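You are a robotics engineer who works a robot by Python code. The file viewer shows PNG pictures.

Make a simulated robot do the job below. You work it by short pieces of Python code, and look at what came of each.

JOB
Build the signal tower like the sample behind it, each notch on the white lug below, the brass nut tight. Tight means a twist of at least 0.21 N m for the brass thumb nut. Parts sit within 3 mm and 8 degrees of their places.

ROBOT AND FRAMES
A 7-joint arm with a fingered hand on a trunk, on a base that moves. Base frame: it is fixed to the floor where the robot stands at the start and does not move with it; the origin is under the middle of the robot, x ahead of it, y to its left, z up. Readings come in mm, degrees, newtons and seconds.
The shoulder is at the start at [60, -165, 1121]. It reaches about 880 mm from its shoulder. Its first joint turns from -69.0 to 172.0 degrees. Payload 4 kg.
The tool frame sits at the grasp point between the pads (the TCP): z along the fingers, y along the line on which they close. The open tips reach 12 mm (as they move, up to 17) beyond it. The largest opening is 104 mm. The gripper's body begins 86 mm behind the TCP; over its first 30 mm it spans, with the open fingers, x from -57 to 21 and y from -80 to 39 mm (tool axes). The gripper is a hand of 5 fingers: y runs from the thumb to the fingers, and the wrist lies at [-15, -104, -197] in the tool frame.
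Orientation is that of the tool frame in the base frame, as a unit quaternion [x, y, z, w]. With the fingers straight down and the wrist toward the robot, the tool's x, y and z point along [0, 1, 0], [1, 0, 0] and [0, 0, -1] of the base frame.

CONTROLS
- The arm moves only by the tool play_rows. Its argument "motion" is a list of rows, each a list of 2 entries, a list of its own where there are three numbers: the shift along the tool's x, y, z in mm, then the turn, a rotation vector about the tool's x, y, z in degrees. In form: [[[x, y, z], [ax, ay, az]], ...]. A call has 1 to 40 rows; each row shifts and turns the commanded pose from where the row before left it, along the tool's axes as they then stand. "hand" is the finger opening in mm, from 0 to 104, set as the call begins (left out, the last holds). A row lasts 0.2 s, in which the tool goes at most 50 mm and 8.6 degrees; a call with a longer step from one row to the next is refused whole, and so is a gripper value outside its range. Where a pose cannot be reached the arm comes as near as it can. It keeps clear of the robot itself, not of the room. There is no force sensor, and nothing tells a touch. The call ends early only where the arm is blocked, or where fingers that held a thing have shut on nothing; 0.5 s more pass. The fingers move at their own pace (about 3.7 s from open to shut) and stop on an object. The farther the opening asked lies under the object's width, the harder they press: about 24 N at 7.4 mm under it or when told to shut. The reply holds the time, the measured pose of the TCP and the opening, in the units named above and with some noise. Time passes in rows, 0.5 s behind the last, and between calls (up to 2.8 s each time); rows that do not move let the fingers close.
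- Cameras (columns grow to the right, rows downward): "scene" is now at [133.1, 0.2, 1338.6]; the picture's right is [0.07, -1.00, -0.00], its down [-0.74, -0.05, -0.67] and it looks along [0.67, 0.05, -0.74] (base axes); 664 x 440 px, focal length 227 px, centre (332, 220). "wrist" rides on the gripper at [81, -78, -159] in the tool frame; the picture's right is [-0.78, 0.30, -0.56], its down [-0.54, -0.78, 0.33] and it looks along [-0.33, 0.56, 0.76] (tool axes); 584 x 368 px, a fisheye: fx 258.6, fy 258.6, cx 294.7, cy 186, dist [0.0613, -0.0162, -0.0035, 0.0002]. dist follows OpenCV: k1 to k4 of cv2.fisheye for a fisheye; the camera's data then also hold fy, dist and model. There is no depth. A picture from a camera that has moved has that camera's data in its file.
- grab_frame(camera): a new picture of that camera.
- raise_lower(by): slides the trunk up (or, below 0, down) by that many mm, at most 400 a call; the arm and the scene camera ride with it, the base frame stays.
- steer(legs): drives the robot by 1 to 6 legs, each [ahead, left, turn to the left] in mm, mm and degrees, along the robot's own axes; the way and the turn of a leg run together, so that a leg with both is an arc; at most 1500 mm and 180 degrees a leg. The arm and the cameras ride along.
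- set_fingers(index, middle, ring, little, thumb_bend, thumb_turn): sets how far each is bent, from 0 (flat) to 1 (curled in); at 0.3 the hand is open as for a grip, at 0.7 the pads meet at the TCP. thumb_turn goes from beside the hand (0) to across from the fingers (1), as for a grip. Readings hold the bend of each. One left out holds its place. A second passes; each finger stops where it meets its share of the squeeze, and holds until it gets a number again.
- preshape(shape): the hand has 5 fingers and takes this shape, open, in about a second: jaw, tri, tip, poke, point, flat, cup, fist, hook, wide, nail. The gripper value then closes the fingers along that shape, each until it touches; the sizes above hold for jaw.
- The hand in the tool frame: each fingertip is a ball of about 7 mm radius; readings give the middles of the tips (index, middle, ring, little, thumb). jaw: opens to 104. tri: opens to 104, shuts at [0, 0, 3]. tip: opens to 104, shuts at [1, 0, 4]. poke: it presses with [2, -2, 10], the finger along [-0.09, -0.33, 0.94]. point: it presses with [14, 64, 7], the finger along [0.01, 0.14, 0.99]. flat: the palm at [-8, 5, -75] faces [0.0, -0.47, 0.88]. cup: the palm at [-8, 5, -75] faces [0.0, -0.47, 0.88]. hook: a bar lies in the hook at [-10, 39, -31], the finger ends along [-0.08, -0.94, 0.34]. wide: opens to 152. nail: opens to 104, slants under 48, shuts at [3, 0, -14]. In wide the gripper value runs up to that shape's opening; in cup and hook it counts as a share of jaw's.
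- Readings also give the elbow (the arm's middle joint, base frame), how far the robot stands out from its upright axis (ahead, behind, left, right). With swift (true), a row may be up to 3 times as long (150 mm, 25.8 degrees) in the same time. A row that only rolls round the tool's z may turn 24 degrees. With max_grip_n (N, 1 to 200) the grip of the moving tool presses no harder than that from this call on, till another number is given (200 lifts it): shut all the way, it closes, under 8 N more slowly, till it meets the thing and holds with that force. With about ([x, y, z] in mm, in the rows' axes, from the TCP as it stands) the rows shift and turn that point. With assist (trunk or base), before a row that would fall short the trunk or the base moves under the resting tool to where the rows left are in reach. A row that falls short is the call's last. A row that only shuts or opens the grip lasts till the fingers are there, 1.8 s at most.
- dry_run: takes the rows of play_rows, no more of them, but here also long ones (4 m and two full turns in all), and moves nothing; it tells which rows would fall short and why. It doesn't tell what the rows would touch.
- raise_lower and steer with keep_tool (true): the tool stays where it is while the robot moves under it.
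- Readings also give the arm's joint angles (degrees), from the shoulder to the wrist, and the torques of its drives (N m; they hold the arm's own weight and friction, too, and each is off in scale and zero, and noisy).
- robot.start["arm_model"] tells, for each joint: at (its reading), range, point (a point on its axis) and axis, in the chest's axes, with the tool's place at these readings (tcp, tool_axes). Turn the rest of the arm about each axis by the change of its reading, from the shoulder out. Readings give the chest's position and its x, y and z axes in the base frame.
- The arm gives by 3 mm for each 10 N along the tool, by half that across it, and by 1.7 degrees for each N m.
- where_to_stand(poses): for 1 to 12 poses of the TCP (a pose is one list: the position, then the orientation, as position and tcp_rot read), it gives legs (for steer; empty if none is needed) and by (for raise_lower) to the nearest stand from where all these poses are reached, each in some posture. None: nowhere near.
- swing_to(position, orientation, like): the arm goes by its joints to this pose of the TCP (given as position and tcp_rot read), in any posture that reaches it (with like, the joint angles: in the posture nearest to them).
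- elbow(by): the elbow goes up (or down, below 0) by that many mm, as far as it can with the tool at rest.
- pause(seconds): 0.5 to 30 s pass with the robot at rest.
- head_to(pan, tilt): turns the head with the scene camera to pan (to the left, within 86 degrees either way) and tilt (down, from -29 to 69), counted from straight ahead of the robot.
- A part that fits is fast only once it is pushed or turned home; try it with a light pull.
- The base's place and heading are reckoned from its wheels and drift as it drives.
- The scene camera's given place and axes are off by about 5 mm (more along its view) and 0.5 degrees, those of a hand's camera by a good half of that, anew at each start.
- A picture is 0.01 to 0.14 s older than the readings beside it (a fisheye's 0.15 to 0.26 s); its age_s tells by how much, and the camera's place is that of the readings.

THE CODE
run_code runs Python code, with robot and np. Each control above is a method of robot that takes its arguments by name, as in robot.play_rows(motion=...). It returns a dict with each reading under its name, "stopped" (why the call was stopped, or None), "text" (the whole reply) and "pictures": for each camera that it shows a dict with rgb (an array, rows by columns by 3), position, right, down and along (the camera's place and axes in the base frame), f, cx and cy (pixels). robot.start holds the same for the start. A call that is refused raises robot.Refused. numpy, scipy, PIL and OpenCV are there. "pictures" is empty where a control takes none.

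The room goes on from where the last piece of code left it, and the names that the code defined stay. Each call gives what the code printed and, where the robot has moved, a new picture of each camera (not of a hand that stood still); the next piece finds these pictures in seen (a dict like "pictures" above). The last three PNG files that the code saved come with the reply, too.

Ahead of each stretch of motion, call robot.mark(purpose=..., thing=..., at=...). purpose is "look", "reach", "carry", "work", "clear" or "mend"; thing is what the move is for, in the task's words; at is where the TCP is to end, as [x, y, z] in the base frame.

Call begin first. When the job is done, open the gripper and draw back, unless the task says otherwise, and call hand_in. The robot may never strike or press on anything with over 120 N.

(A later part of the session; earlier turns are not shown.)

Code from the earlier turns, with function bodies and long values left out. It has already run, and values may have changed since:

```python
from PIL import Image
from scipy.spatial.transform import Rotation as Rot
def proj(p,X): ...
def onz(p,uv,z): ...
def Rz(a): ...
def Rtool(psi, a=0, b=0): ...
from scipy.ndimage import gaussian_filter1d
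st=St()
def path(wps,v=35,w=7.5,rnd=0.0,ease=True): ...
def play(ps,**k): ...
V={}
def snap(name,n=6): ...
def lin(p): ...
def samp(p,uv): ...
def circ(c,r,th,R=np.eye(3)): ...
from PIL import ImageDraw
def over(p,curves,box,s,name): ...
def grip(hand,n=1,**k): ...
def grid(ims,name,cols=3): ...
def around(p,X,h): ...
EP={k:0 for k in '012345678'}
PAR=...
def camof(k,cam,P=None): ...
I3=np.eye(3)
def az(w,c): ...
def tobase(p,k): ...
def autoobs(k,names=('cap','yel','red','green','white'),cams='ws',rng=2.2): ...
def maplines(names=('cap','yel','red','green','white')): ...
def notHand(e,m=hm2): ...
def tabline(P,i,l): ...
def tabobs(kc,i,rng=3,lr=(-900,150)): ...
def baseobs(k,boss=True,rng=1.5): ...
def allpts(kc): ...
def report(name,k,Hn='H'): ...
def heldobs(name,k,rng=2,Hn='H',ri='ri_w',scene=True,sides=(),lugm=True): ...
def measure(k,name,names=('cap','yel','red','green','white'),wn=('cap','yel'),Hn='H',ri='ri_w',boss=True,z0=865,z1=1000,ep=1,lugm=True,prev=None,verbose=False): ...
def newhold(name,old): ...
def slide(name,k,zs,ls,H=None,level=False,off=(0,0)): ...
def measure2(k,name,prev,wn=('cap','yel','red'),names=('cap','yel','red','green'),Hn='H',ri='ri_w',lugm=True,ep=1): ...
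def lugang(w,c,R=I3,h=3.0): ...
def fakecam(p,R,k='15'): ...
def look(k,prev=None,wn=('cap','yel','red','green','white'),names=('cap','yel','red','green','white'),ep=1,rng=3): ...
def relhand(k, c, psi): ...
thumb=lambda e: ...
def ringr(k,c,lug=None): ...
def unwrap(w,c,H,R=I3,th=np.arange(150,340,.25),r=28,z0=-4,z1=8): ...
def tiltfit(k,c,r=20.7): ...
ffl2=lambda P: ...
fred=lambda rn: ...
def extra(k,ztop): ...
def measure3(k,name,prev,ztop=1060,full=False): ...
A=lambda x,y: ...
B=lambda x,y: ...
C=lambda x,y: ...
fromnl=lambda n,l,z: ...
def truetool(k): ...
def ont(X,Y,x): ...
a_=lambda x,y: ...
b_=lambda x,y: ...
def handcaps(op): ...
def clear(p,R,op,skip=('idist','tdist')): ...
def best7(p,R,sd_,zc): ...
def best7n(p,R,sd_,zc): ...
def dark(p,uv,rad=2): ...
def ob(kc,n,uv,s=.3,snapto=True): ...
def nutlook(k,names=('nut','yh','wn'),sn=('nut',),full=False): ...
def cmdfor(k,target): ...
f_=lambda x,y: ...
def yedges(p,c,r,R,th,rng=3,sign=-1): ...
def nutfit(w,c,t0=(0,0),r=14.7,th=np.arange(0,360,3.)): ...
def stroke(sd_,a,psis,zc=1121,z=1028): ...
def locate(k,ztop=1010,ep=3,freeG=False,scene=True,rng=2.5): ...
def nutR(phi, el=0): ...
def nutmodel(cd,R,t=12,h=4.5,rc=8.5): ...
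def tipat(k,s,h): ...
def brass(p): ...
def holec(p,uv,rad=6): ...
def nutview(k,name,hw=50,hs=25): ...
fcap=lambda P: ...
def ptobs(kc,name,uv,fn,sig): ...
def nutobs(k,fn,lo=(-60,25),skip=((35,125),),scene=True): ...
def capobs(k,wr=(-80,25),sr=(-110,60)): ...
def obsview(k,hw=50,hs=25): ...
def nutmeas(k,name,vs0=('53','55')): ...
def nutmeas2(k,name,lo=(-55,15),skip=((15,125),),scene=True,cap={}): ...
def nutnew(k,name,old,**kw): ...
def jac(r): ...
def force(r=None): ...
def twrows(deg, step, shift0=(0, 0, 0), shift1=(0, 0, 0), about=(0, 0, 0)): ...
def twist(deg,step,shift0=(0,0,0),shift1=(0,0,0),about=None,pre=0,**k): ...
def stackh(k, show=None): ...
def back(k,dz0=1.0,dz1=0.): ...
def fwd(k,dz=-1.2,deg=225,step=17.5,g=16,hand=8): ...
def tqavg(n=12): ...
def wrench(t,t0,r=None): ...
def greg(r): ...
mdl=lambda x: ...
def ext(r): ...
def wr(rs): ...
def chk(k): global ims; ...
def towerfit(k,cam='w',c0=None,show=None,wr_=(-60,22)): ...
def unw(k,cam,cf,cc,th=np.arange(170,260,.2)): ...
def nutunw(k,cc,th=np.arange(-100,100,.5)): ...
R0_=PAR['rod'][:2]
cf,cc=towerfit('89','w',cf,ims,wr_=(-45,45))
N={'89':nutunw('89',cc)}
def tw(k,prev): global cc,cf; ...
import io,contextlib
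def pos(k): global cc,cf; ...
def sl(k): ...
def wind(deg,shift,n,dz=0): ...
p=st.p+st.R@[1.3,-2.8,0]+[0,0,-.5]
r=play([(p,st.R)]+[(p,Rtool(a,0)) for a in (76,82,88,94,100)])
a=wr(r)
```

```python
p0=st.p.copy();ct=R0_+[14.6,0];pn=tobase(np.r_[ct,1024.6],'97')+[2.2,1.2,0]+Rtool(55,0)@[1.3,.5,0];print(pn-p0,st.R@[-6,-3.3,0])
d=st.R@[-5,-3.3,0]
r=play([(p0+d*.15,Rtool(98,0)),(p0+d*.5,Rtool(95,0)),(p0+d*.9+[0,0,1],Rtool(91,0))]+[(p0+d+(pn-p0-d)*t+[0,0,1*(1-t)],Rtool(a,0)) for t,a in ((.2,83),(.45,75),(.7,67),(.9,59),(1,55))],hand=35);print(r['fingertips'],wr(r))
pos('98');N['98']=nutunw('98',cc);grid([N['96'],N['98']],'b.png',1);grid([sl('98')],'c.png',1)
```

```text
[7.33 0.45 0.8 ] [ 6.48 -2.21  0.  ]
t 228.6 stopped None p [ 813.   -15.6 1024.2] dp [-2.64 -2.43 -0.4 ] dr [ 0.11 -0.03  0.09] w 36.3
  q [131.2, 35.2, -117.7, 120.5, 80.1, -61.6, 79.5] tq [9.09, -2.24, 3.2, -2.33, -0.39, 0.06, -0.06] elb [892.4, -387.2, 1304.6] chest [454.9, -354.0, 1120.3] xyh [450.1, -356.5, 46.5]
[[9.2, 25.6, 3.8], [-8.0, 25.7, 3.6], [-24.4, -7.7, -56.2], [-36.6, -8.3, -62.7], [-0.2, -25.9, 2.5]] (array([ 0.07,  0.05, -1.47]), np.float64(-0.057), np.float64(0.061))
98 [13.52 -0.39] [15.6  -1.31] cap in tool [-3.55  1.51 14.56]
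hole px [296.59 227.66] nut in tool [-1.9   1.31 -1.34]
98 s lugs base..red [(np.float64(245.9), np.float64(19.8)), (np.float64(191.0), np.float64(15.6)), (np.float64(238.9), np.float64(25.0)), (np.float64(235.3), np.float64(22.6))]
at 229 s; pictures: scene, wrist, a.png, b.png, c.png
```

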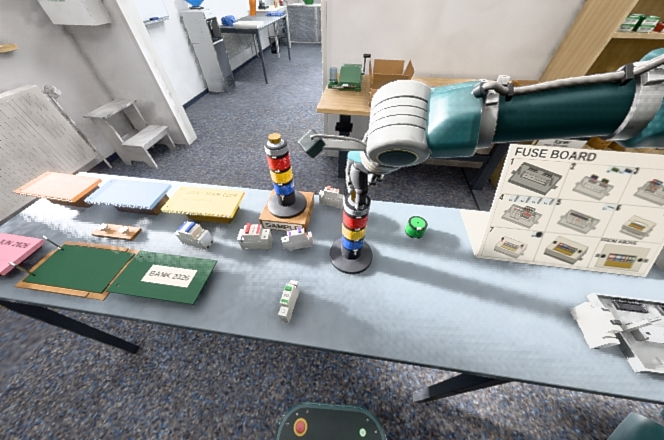

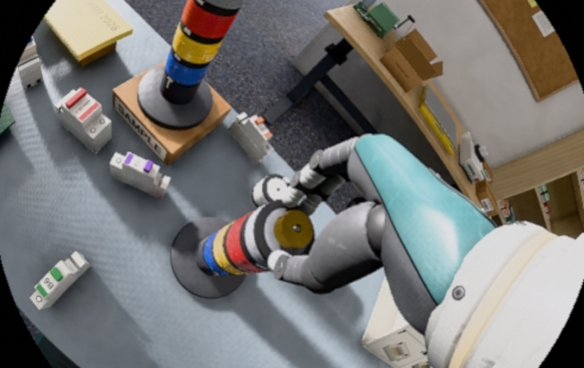

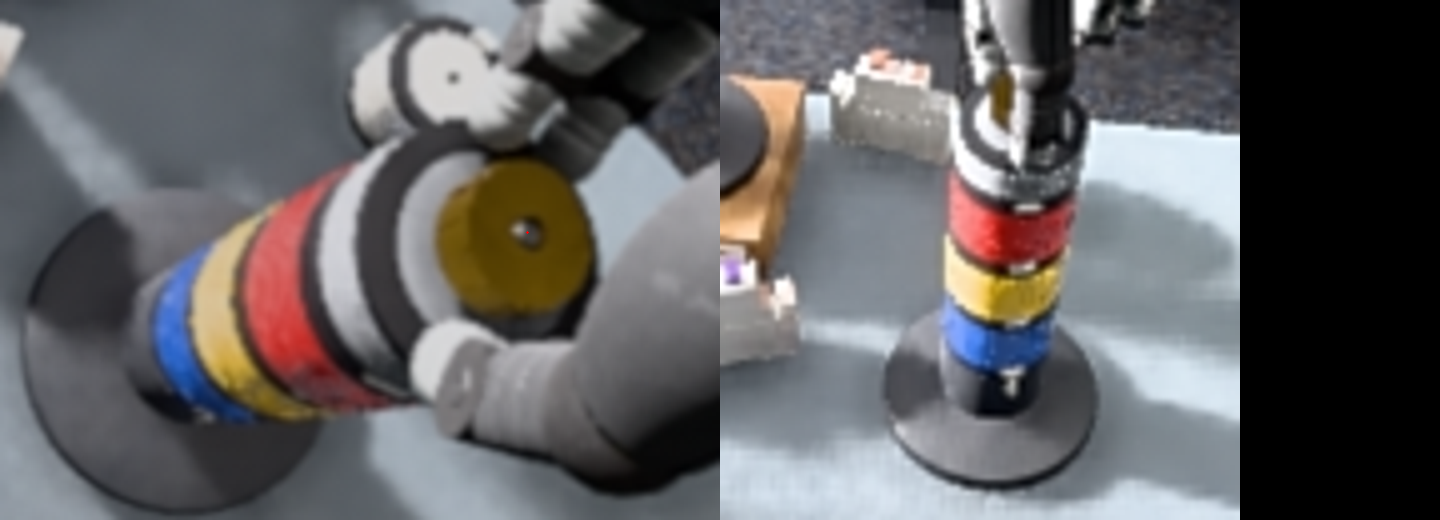

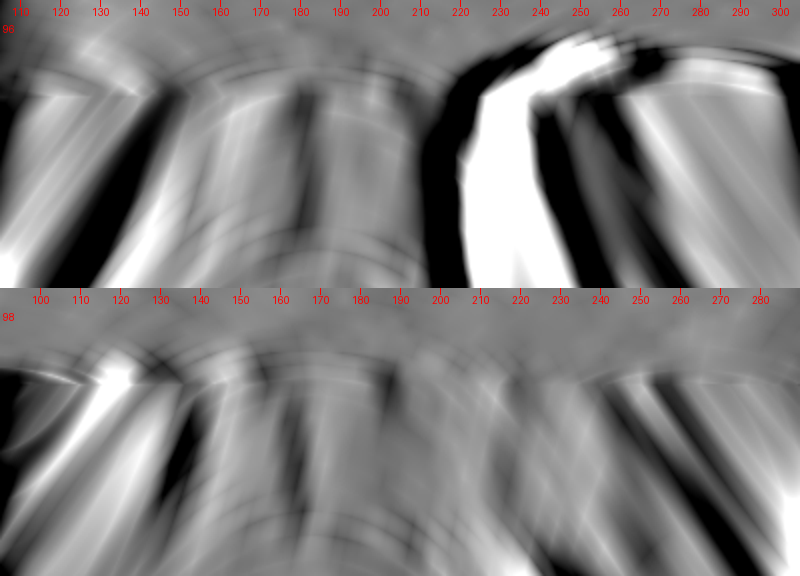

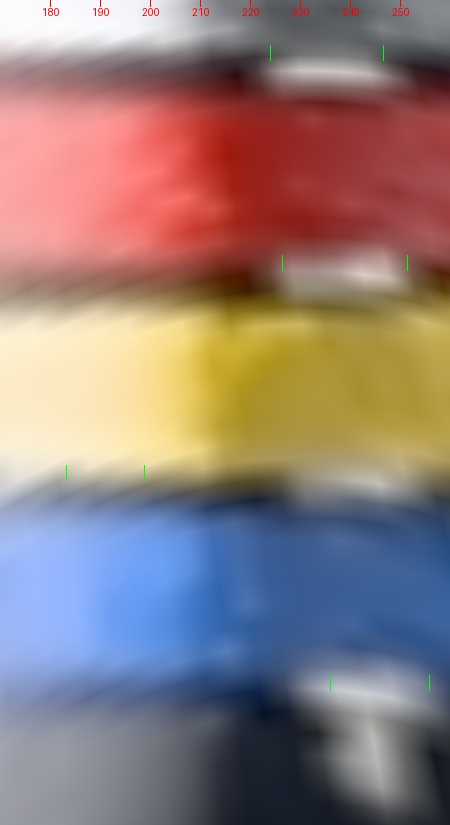

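```python
def nutpos(w):
    a=lin(w);y0=(a[...,0]-a[...,2]);u=NP.copy()
    for it in range(6):
        x,y=int(round(u[0])),int(round(u[1]));Y,X=np.mgrid[y-7:y+8,x-7:x+8];b=y0[y-7:y+8,x-7:x+8];wt=np.clip(np.percentile(b,70)*.7-b,0,None);u=np.array([(wt*X).sum(),(wt*Y).sum()])/wt.sum()
    NP[:]=u;return u
def footang(k):
    a,b=towerfit(k,'s',cf,wr_=(-60,60));w=camof(k,'s');th=np.arange(180,275,.25)
    pr=np.mean([samp(w,proj(w,circ(np.r_[a,z],28,th,I3))).min(1) for z in np.arange(843,858,1.)],0);pr=pr-gaussian_filter1d(pr,60,mode='nearest');i=gaussian_filter1d(pr,12).argmax()
    wt=np.clip(pr,0,None)*(np.abs(th-th[i])<14);return round(float((wt*th).sum()/wt.sum()),1),a
NP=np.array([296.6,227.7]);KN=[99];LOG=[]
def state():
    global cf
    k=str(KN[0]);KN[0]+=1;snap(k,3);EP[k]=3;w=camof(k,'w');tp,tR=truetool(k);c=onz(w,nutpos(w),1025.3);n=tR.T@(c-tp);F,M,_=wr(st.r);fa,cf=footang(k);N[k]=nutunw(k,c[:2])
    th=st.r['fingertips'][4][0];print('>>',k,'psi %.0f'%np.degrees(np.arctan2(st.R[1,1],st.R[0,1])),'nut',n,'thumb x',th,'F tool',st.R.T@F,'twist',M,'foot',fa,cf-R0_);LOG.append((k,M,fa));return k,n,th,F,M,fa
def fstep(deg,F,ff=(0,0),dz=0,gain=.5):
    p=st.p+np.r_[np.clip(-F[:2]*gain,-2,2),dz]+st.R@np.r_[ff,0]
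    with contextlib.redirect_stdout(io.StringIO()): r=play([(p,Rz(deg/2)@st.R),(p,Rz(deg)@st.R)])
    if r['stopped']: print(r['text']);st.p=np.array(r['position'],float);st.R=Rot.from_quat(r['tcp_rot']).as_matrix()
    return r
print(footang('98'))
r=play([(st.p+st.R@[-.3,1.0,0],st.R)]*4,hand=8);F=wr(r)[0];print(r['fingertips'],st.R.T@F)
ks=[]
for i in range(4):
    r=fstep(8,F,ff=(-.5,0),dz=-2.5 if i==0 else 0);k,n,th,F,M,fa=state();ks.append(k)
    if r['stopped'] or abs(th-n[0])>5.5 or fa>249: break
grid([N[k] for k in ks],'a.png',2)
```

```text
(244.6, array([830.31, -11.22]))
t 229.9 stopped None p [ 813.   -15.1 1022.9] dp [-3.46 -2.58 -1.7 ] dr [-0.11  0.03  0.09] w 18.6
  q [131.1, 35.1, -117.6, 120.2, 80.4, -61.5, 79.1] tq [9.22, -3.32, 2.86, -2.49, -0.71, -0.05, 0.0] elb [895.8, -391.6, 1304.9] chest [454.6, -354.4, 1120.3] xyh [450.1, -356.6, 46.5]
[[9.0, 15.8, 3.8], [-8.8, 17.1, 3.5], [-25.1, -5.7, -59.7], [-35.2, -7.2, -66.2], [0.2, -18.1, 3.0]] [-0.13  1.83  2.34]
>> 99 psi 63 nut [-0.69  0.67 -1.2 ] thumb x 1.7 F tool [1.   1.64 4.3 ] twist -0.161 foot 245.7 [14.18  0.49]
>> 100 psi 71 nut [-0.24  0.77 -1.31] thumb x 1.8 F tool [0.5  0.36 5.33] twist -0.143 foot 247.0 [14.3  0.9]
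>> 101 psi 79 nut [ 0.04  1.85 -0.96] thumb x 1.8 F tool [ 0.03 -1.69  3.18] twist -0.244 foot 248.7 [14.15  0.83]
>> 102 psi 87 nut [0.14 2.4  0.06] thumb x 1.8 F tool [-0.57  0.6   4.4 ] twist -0.314 foot 248.9 [14.07  0.82]
at 233 s; pictures: scene, wrist, a.png
```

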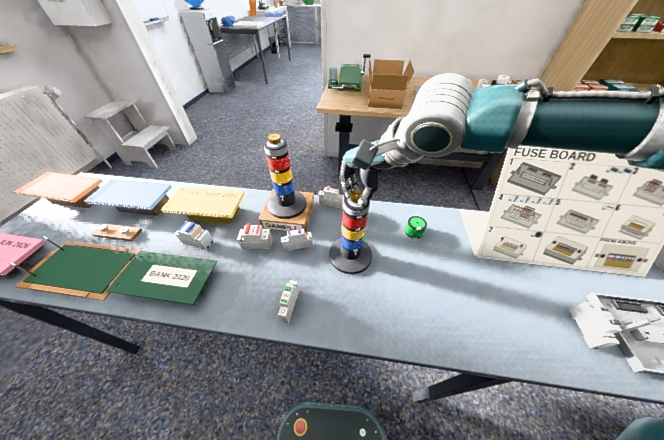

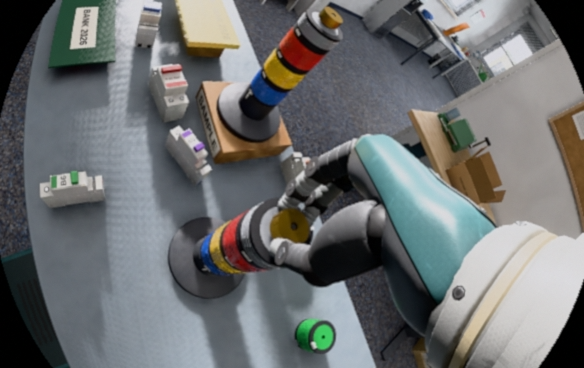

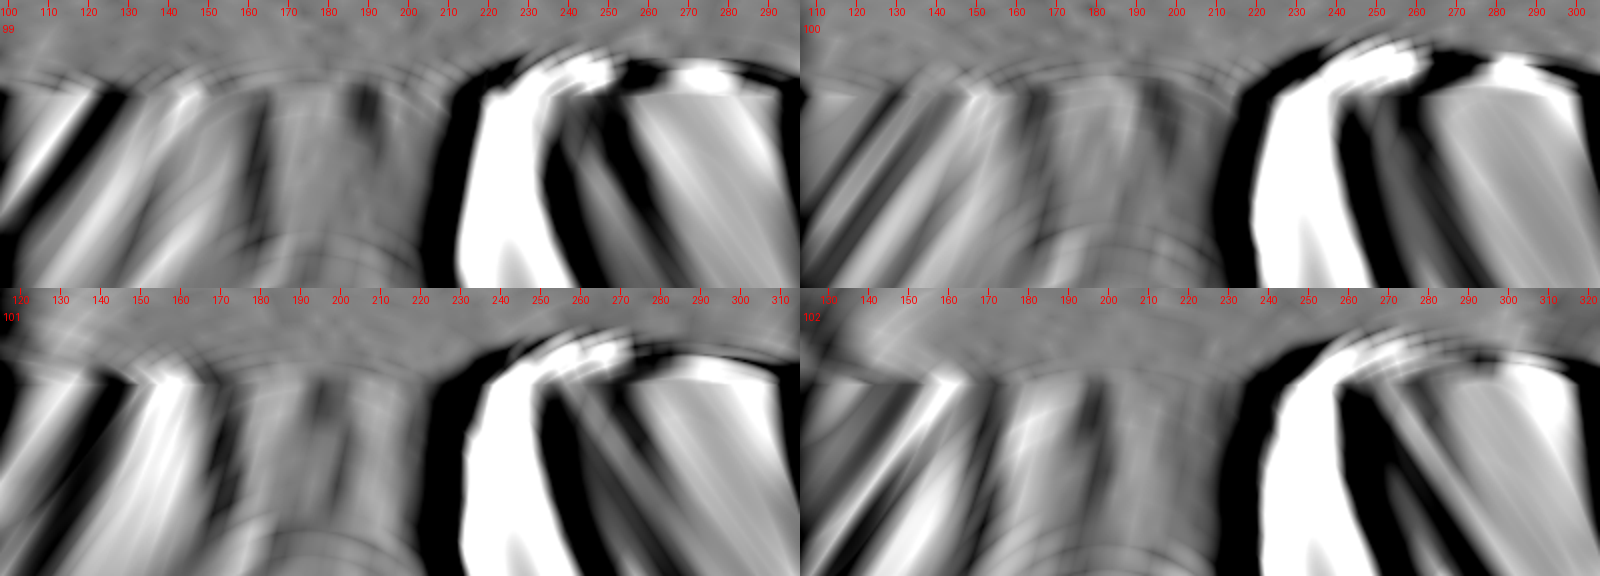

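```python
def unw2(k,th=np.arange(200,290,.2),c0=None):
    a,b=towerfit(k,'w',cf if c0 is None else c0,wr_=(-55,20));w=camof(k,'w');zs=np.arange(1000,835,-.2)
    A=samp(w,np.array([proj(w,circ(np.r_[a+(b-a)*(z-802)/(1009.4-802),z],28,th,I3)) for z in zs]))
    im=Image.fromarray((255*(np.clip(A,0,255)/255)**.6).astype(np.uint8));d=ImageDraw.Draw(im)
    for t in range(int(th[0]/10+1)*10,int(th[-1]),10): x=(t-th[0])*5;d.line((x,0,x,6),fill='red');d.text((x-8,6),str(t),fill='red');d.line((x,815,x,825),fill='red')
    d.text((5,25),k,fill='red');return im
for k in ('98','99','100','101','102'): r=V[k]['r'];print(k,r['width'],r['bend'],[r['fingertips'][i] for i in (0,1,4)],r['position'],ext(r))
grid([unw2(k) for k in ('97','100','101','102')],'a.png',4)
grid([over(V[k]['w'],[],(255,190,335,270),5,None) for k in ('94','95','96','97','99','100','101','102')],'b.png',4)
```

```text
98 36.3 [0.56, 0.55, 0.95, 0.96, 0.56, 1.0] [[9.2, 25.6, 3.8], [-8.0, 25.7, 3.6], [-0.2, -25.9, 2.5]] [813.0, -15.6, 1024.2] [-1.22  0.24 -0.3  -0.11  0.17 -0.03 -0.08]
99 18.8 [0.62, 0.63, 1.0, 1.0, 0.63, 1.0] [[9.6, 16.9, 4.2], [-8.7, 15.3, 4.0], [1.7, -18.5, 3.0]] [815.5, -14.5, 1024.7] [-2.11 -0.37 -0.91  0.7   0.09  0.19 -0.11]
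100 18.2 [0.63, 0.64, 1.0, 1.0, 0.63, 1.0] [[9.6, 16.9, 4.2], [-10.2, 14.7, 2.8], [1.8, -17.8, 2.7]] [815.3, -14.7, 1024.4] [-2.47 -0.66 -1.62  1.32  0.26 -0.15 -0.14]
101 16.3 [0.63, 0.64, 1.0, 1.0, 0.63, 1.0] [[9.9, 15.7, 4.1], [-9.4, 14.0, 2.9], [1.8, -16.1, 3.0]] [816.0, -14.9, 1024.6] [-1.41 -0.91 -1.29  1.36  0.25 -0.4  -0.25]
102 16.3 [0.62, 0.65, 1.0, 1.0, 0.63, 1.0] [[9.2, 17.4, 4.3], [-9.8, 14.0, 2.9], [1.8, -16.1, 3.0]] [815.7, -16.8, 1023.7] [-2.01 -0.33 -1.51  0.63 -0.03 -0.28 -0.3 ]
at 233 s; pictures: a.png, b.png
```

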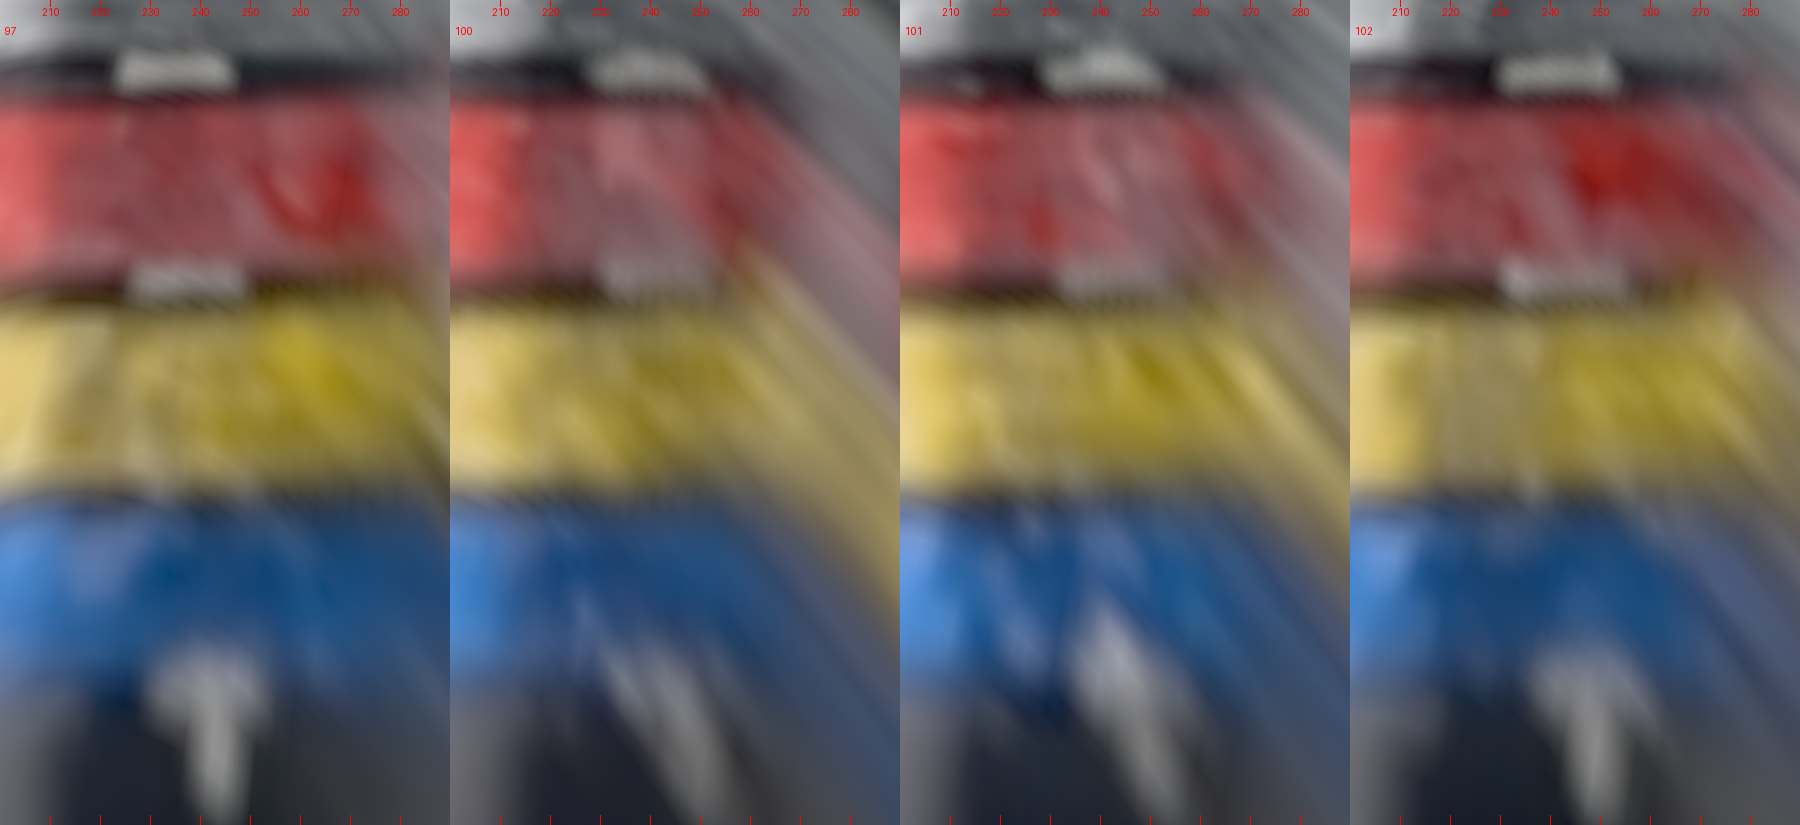

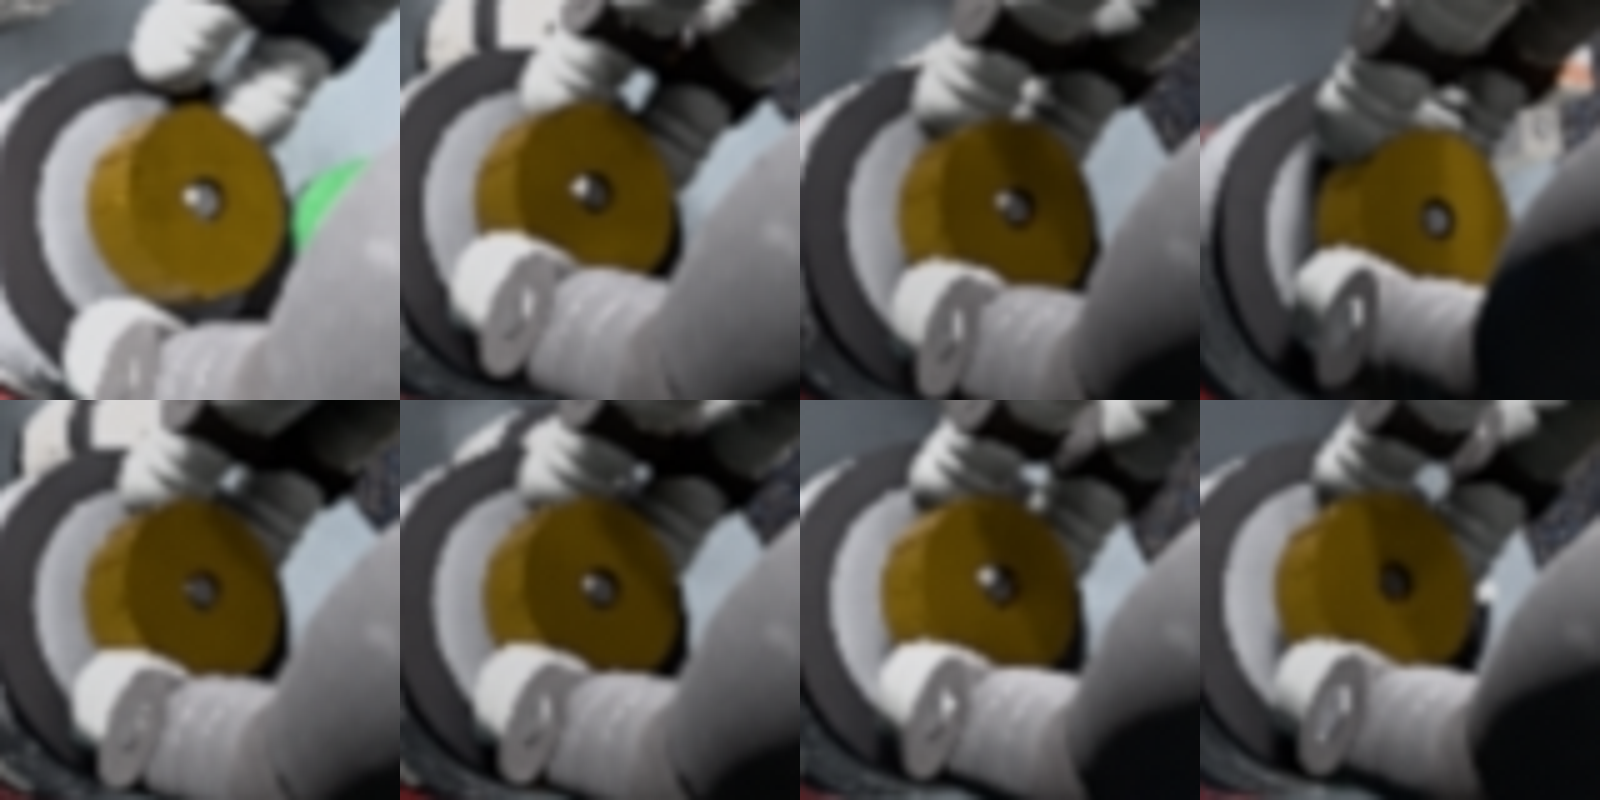

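```python
p=st.p+[0,0,1.6]
r=play([(p,Rtool(91,0)),(p,Rtool(99,0)),(p,Rtool(107,0)),(p,Rtool(115,0))]);print(r['fingertips']);k,n,th,F,M,fa=state()
grid([N['102'],N[k]],'a.png',1);grid([unw2(k),over(V[k]['w'],[],(255,190,335,270),5,None)],'b.png',2)
```

```text
t 234.6 stopped None p [ 815.   -17.5 1024.3] dp [-3.13 -3.11  0.6 ] dr [ 0.27 -0.17 -0.04] w 16.2
  q [116.4, 45.7, -106.1, 107.7, 115.1, -51.1, -12.1] tq [9.64, -3.69, 3.34, -1.28, -0.01, 0.05, -0.19] elb [938.8, -419.4, 1228.9] chest [454.7, -355.1, 1121.1] xyh [450.1, -356.5, 46.5]
[[10.1, 15.5, 4.0], [-10.5, 16.1, 3.8], [-25.1, -3.7, -66.3], [-36.4, -5.1, -69.2], [-3.9, -16.6, 1.8]]
>> 103 psi 115 nut [-0.32  1.35 -1.58] thumb x -3.9 F tool [-0.61 -1.24  2.59] twist -0.199 foot 248.7 [13.93  0.88]
at 235 s; pictures: scene, wrist, a.png, b.png
```

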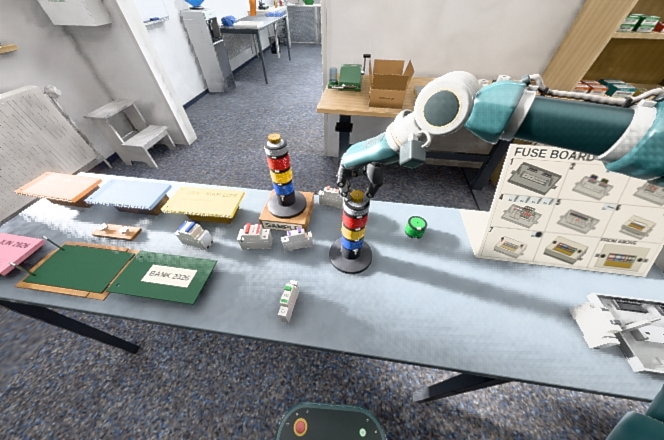

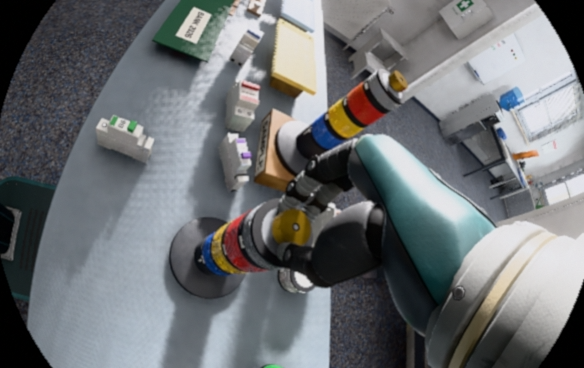

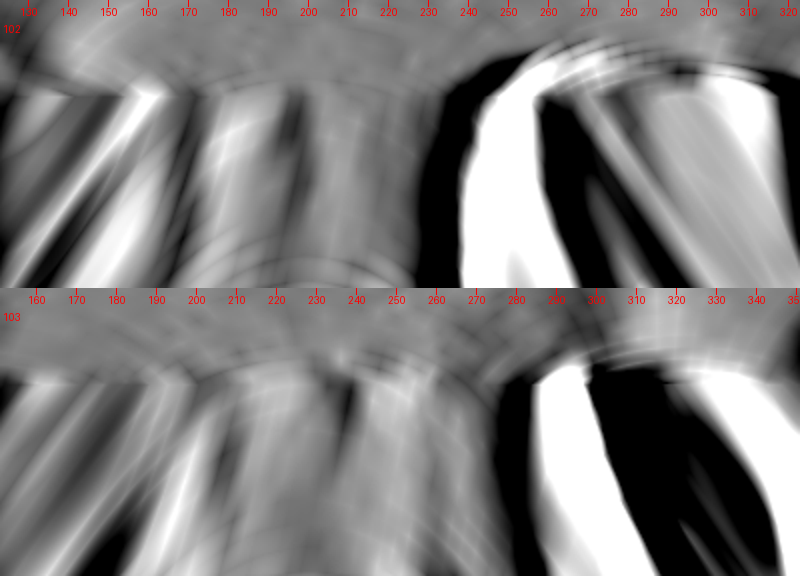

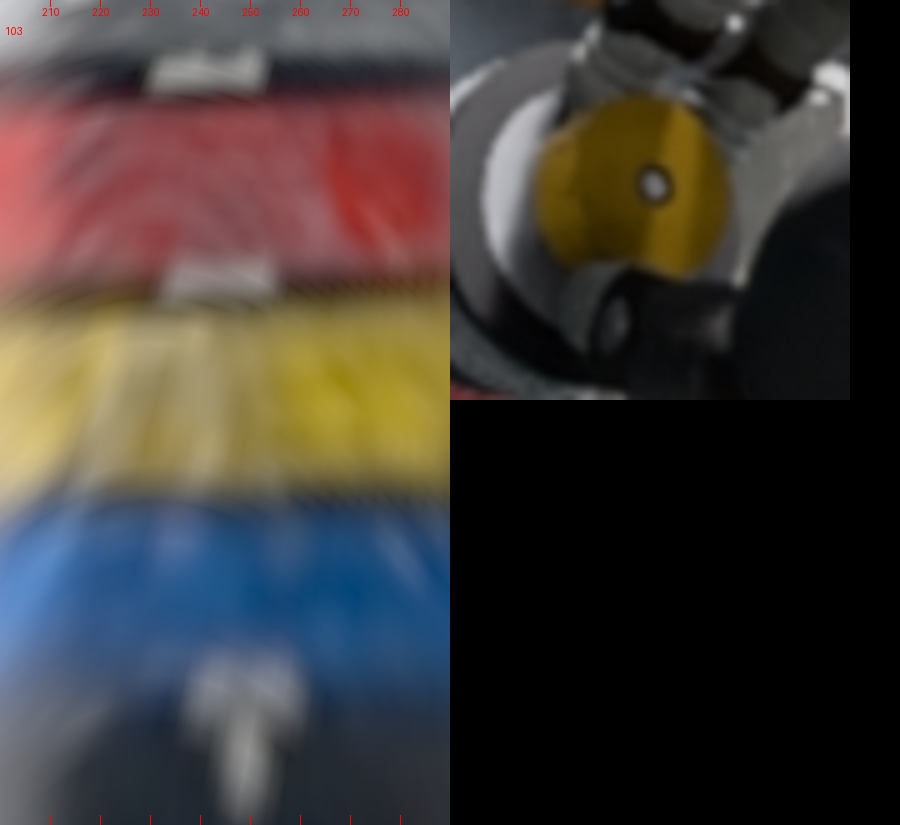

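```python
ks=[k]
for deg in (30,35):
    p=st.p+np.r_[np.clip(-F[:2]*.5,-1.5,1.5),.3];R=st.R.copy()
    r=play([(p,Rz(deg*t)@R) for t in (.12,.35,.58,.8,1)]);print(r['fingertips']);k,n,th,F,M,fa=state();ks.append(k)
    if r['stopped'] or abs(th-n[0])>5.5 or fa>251: break
grid([N[j] for j in ks],'a.png',1);grid([unw2(k),over(V[k]['w'],[],(255,190,335,270),5,None)],'b.png',2)
```

```text
t 236.0 stopped None p [ 814.6  -15.  1024.5] dp [-2.99 -1.05  0.5 ] dr [-0.26 -0.    0.18] w 16.1
  q [106.7, 40.9, -96.2, 94.7, 130.1, -68.4, -49.5] tq [10.71, -3.57, 3.73, 0.7, 1.21, -0.18, 0.02] elb [940.3, -380.9, 1198.1] chest [456.2, -354.2, 1122.2] xyh [450.2, -356.5, 46.4]
[[10.1, 15.5, 4.0], [-8.6, 17.6, 4.0], [-25.1, -3.7, -66.3], [-36.4, -5.1, -69.2], [-2.5, -16.1, 2.4]]
>> 104 psi 145 nut [-0.54  1.26 -0.83] thumb x -2.5 F tool [3.23 1.47 2.3 ] twist -0.146 foot 248.8 [14.11  1.01]
t 237.4 stopped None p [ 815.3  -13.5 1023.5] dp [-3.79 -0.45 -0.8 ] dr [0.24 0.24 0.  ] w 15.3
  q [101.4, 30.9, -90.6, 79.9, 135.7, -91.7, -81.3] tq [12.18, -1.33, 3.3, 0.61, 0.84, -1.03, 0.06] elb [929.9, -321.6, 1184.2] chest [455.3, -354.1, 1122.3] xyh [450.1, -356.5, 46.5]
[[10.1, 15.5, 4.0], [-8.4, 15.5, 4.1], [-25.1, -3.7, -66.3], [-36.4, -5.1, -69.2], [-0.4, -16.2, 3.0]]
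>> 105 psi 180 nut [0.47 1.67 0.16] thumb x -0.4 F tool [4.18 0.06 1.58] twist -0.143 foot 249.5 [14.13  0.79]
at 237 s; pictures: scene, wrist, a.png, b.png
```

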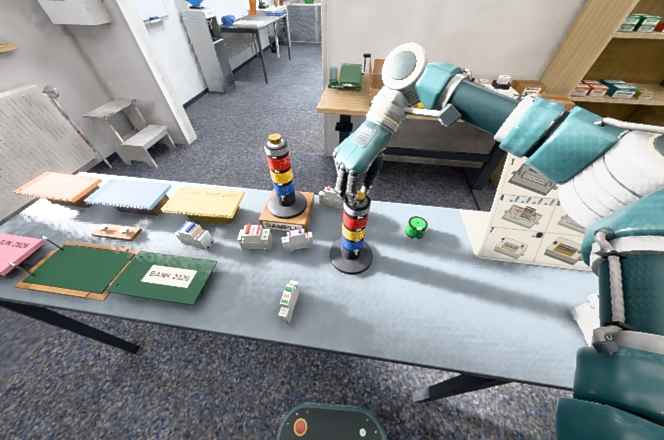

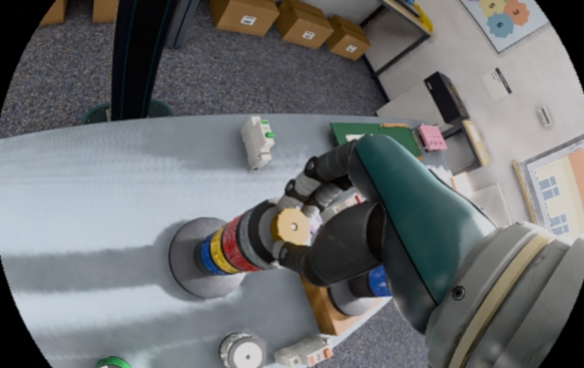

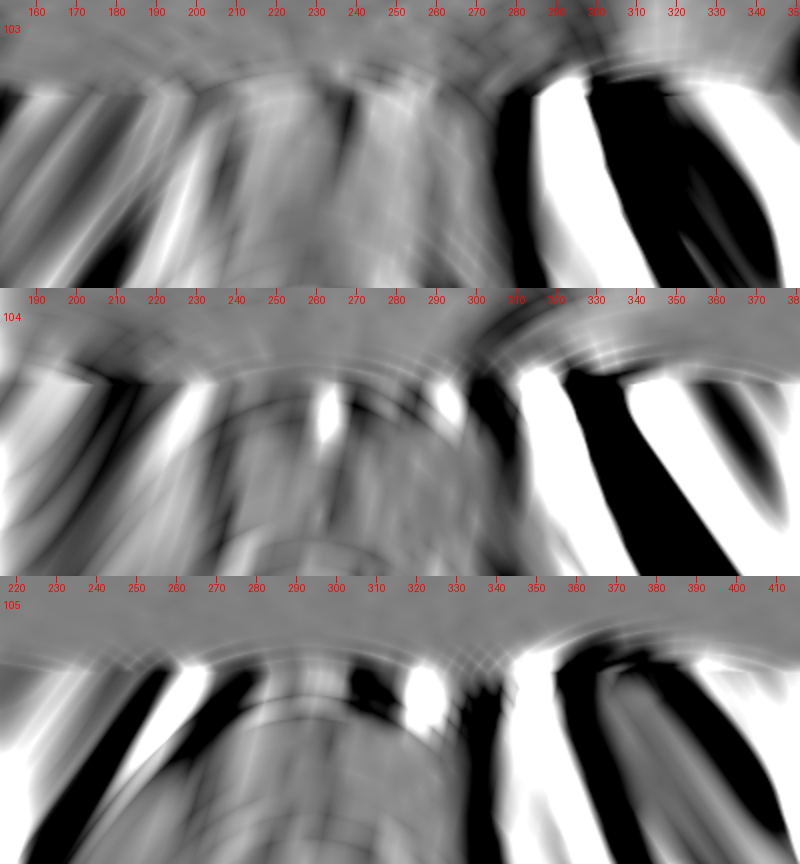

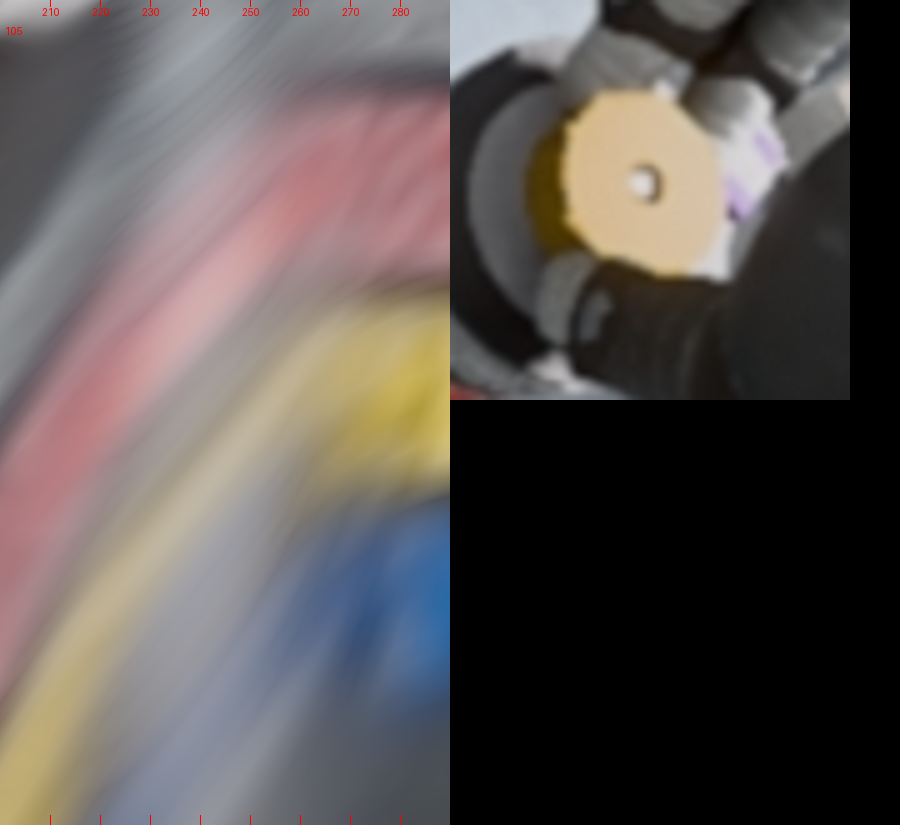

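```python
p=st.p+st.R@[-1.8,1.2,0];pc=np.r_[p[:2],1000.3]
robot.mark(purpose='mend',thing='signal tower',at=list(map(float,pc)))
r=play([(p,st.R)]*3,hand=68)
if r['width']>60: r=play(path([(pc,Rtool(176,0))],v=9));print(r['fingertips'],wr(r))
def cappos():
    global cf,cc
    k=str(KN[0]);KN[0]+=1;snap(k);EP[k]=3;ims=[];a,cc=towerfit(k,'w',cf,ims,wr_=(-45,25));tp,tR=truetool(k);F,M,_=wr(st.r);fa,cf=footang(k);n=tR.T@(np.r_[cc,1009.4]-tp)
    print('>>',k,'foot',fa,cf-R0_,a-R0_,'cap',cc-R0_,'in tool',n,'F tool',st.R.T@F,'twist',M)
    p=camof(k,'s');grid([over(V[k]['w'],[],(165,170,345,300),4,None),over(p,[],around(p,PAR['rod']-[0,0,100],52),5,None)],'a.png',2);return k,n,F,M,fa
k,n,F,M,fa=cappos()
```

```text
t 238.5 stopped None p [ 814.7  -13.1 1022.5] dp [-3.19 -1.85 -1.8 ] dr [-0.08  0.08  0.16] w 57.6
  q [102.3, 30.2, -92.1, 79.5, 136.4, -91.4, -81.8] tq [13.34, -0.84, 3.99, -0.03, 0.79, 0.14, 0.0] elb [931.4, -316.6, 1184.5] chest [455.5, -354.8, 1121.5] xyh [450.1, -356.6, 46.5]
>> 106 foot 250.1 [14.06  0.92] [15.48 -0.74] cap [15.65 -0.46] in tool [ 1.87 -1.23 12.39] F tool [-0.17 -0.3   0.36] twist 0.011
at 239 s; pictures: scene, wrist, a.png
```

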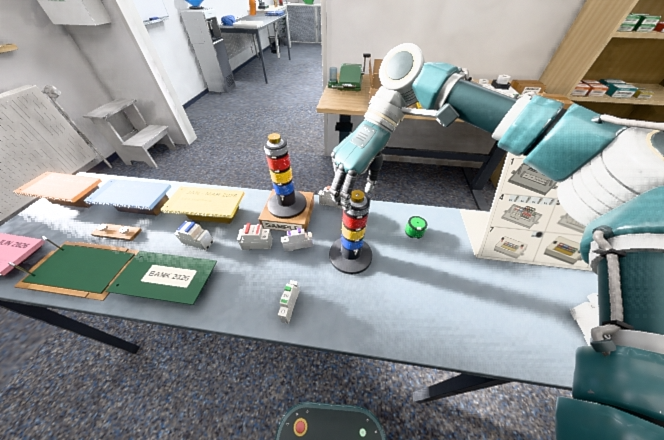

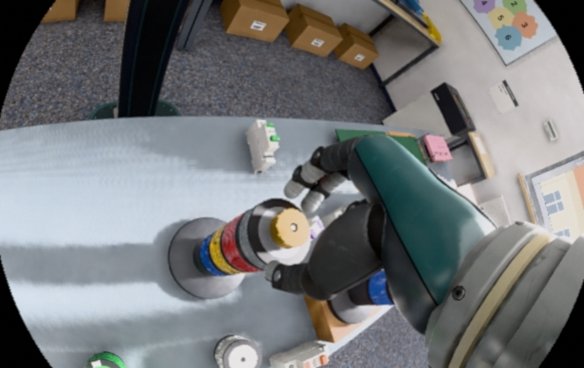

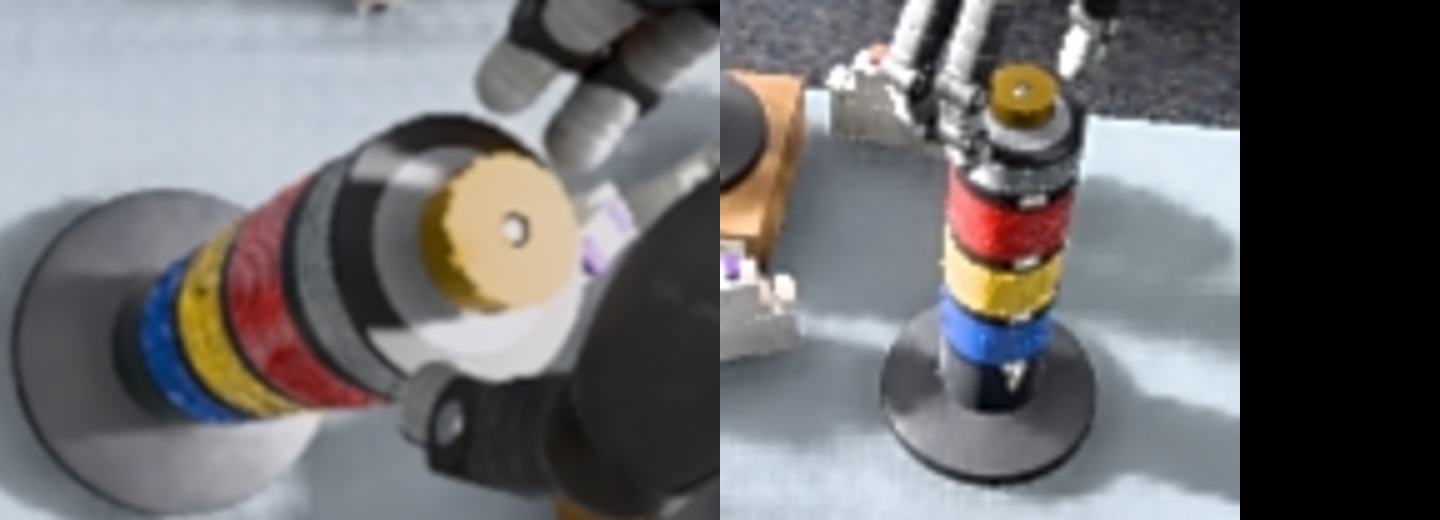

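```python
pc=np.r_[(st.p+st.R@[1.7,-.6,0])[:2],1001.]
r=play(path([(np.r_[pc[:2],1024],Rtool(168,0)),(pc,Rtool(135,0))],v=9,w=8,rnd=.4));print(r['fingertips'],wr(r));k,n,F,M,fa=cappos()
```

```text
t 240.5 stopped None p [813.5 -15.2 999.6] dp [-4.99 -2.25 -1.4 ] dr [-0.26  0.02  0.03] w 70.1
  q [107.5, 43.1, -100.5, 100.0, 125.0, -59.3, -39.2] tq [11.4, -2.42, 4.45, -0.45, 0.64, 0.47, -0.05] elb [944.3, -392.6, 1194.9] chest [455.5, -355.3, 1121.5] xyh [450.1, -356.5, 46.5]
[[9.6, 41.9, 4.0], [-9.8, 40.9, 3.5], [-25.1, -7.1, -55.9], [-35.7, -8.3, -61.0], [0.3, -42.3, 2.2]] (array([-0.45,  0.02, -0.44]), np.float64(-0.094), np.float64(0.064))
>> 107 foot 248.8 [13.91  1.12] [13.36  1.84] cap [14.62  1.81] in tool [ -0.44  -0.75 -10.44] F tool [0.31 0.33 0.44] twist -0.094
at 241 s; pictures: scene, wrist, a.png
```

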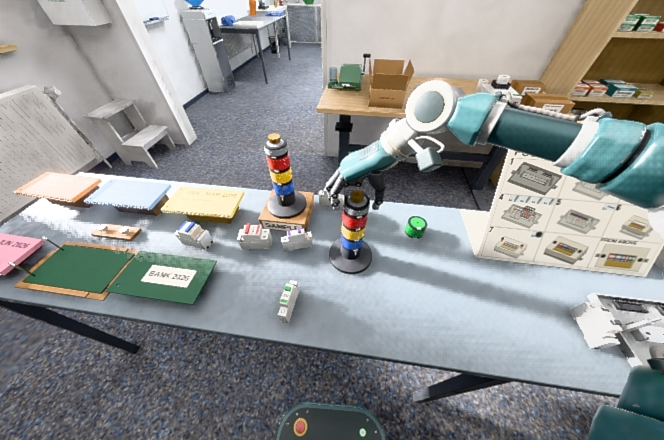

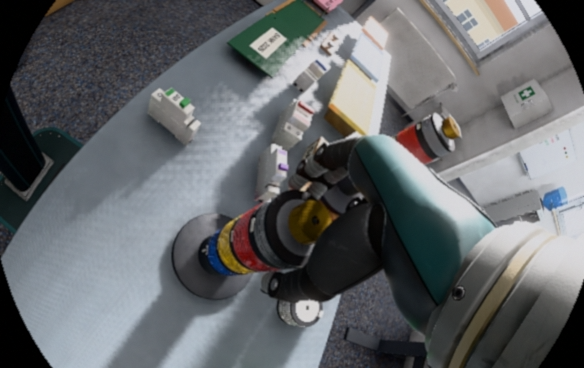

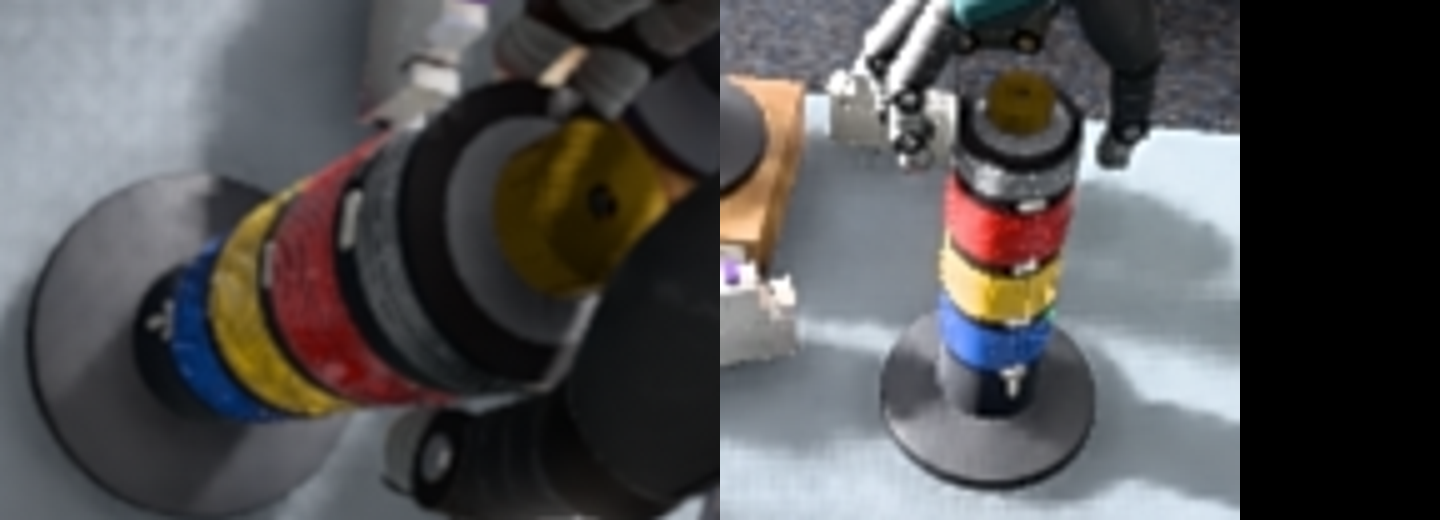

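```python
r=grip(38,n=1,max_grip_n=22);print(wr(r))
r=play(path([(st.p+[0,0,3.5],Rtool(132,0)),(st.p+[-6,0,3.5],Rtool(102,0))],v=2,w=4.5));print(r['fingertips'],wr(r));k,n,F,M,fa=cappos()
grid([unw2('107'),unw2(k,np.arange(180,270,.2))],'b.png',2)
```

```text
t 241.8 stopped None p [813.6 -15.4 999.6] dp [-4.89 -2.45 -1.4 ] dr [-0.26  0.02  0.18] w 44.1
  q [107.5, 43.1, -100.4, 100.0, 125.1, -59.4, -39.4] tq [12.26, -2.62, 4.82, -0.75, 0.58, 0.67, 0.01] elb [944.3, -392.6, 1194.9] chest [456.4, -354.6, 1121.4] xyh [450.1, -356.6, 46.5]
[[8.4, 29.2, 4.5], [-9.3, 30.1, 4.1], [-24.3, -7.0, -60.9], [-36.4, -8.2, -66.8], [-0.1, -32.6, 2.0]]
(array([-0.04,  0.47,  0.71]), np.float64(-0.014), np.float64(0.064))
t 244.3 stopped None p [ 808.3  -15.2 1001.9] dp [-4.19 -2.25 -2.6 ] dr [-0.04  0.34  0.4 ] w 42.5
  q [119.3, 45.0, -111.9, 113.6, 102.5, -45.3, 10.3] tq [13.21, -1.72, 6.08, -3.07, -0.41, 1.53, 0.14] elb [933.8, -421.3, 1238.5] chest [456.1, -354.3, 1121.8] xyh [450.0, -356.6, 46.5]
[[8.4, 29.2, 4.5], [-8.7, 26.5, 3.8], [-25.4, -5.1, -65.9], [-37.1, -4.6, -71.1], [2.4, -34.3, 2.8]] (array([1.98, 2.05, 5.15]), np.float64(0.173), np.float64(0.067))
>> 108 foot 226.3 [ 1.47 -1.34] [1.35 0.13] cap [15.53  0.8 ] in tool [-7.41 -3.99 -6.91] F tool [-2.36  1.59 -5.15] twist 0.173
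at 244 s; pictures: scene, wrist, a.png, b.png
```

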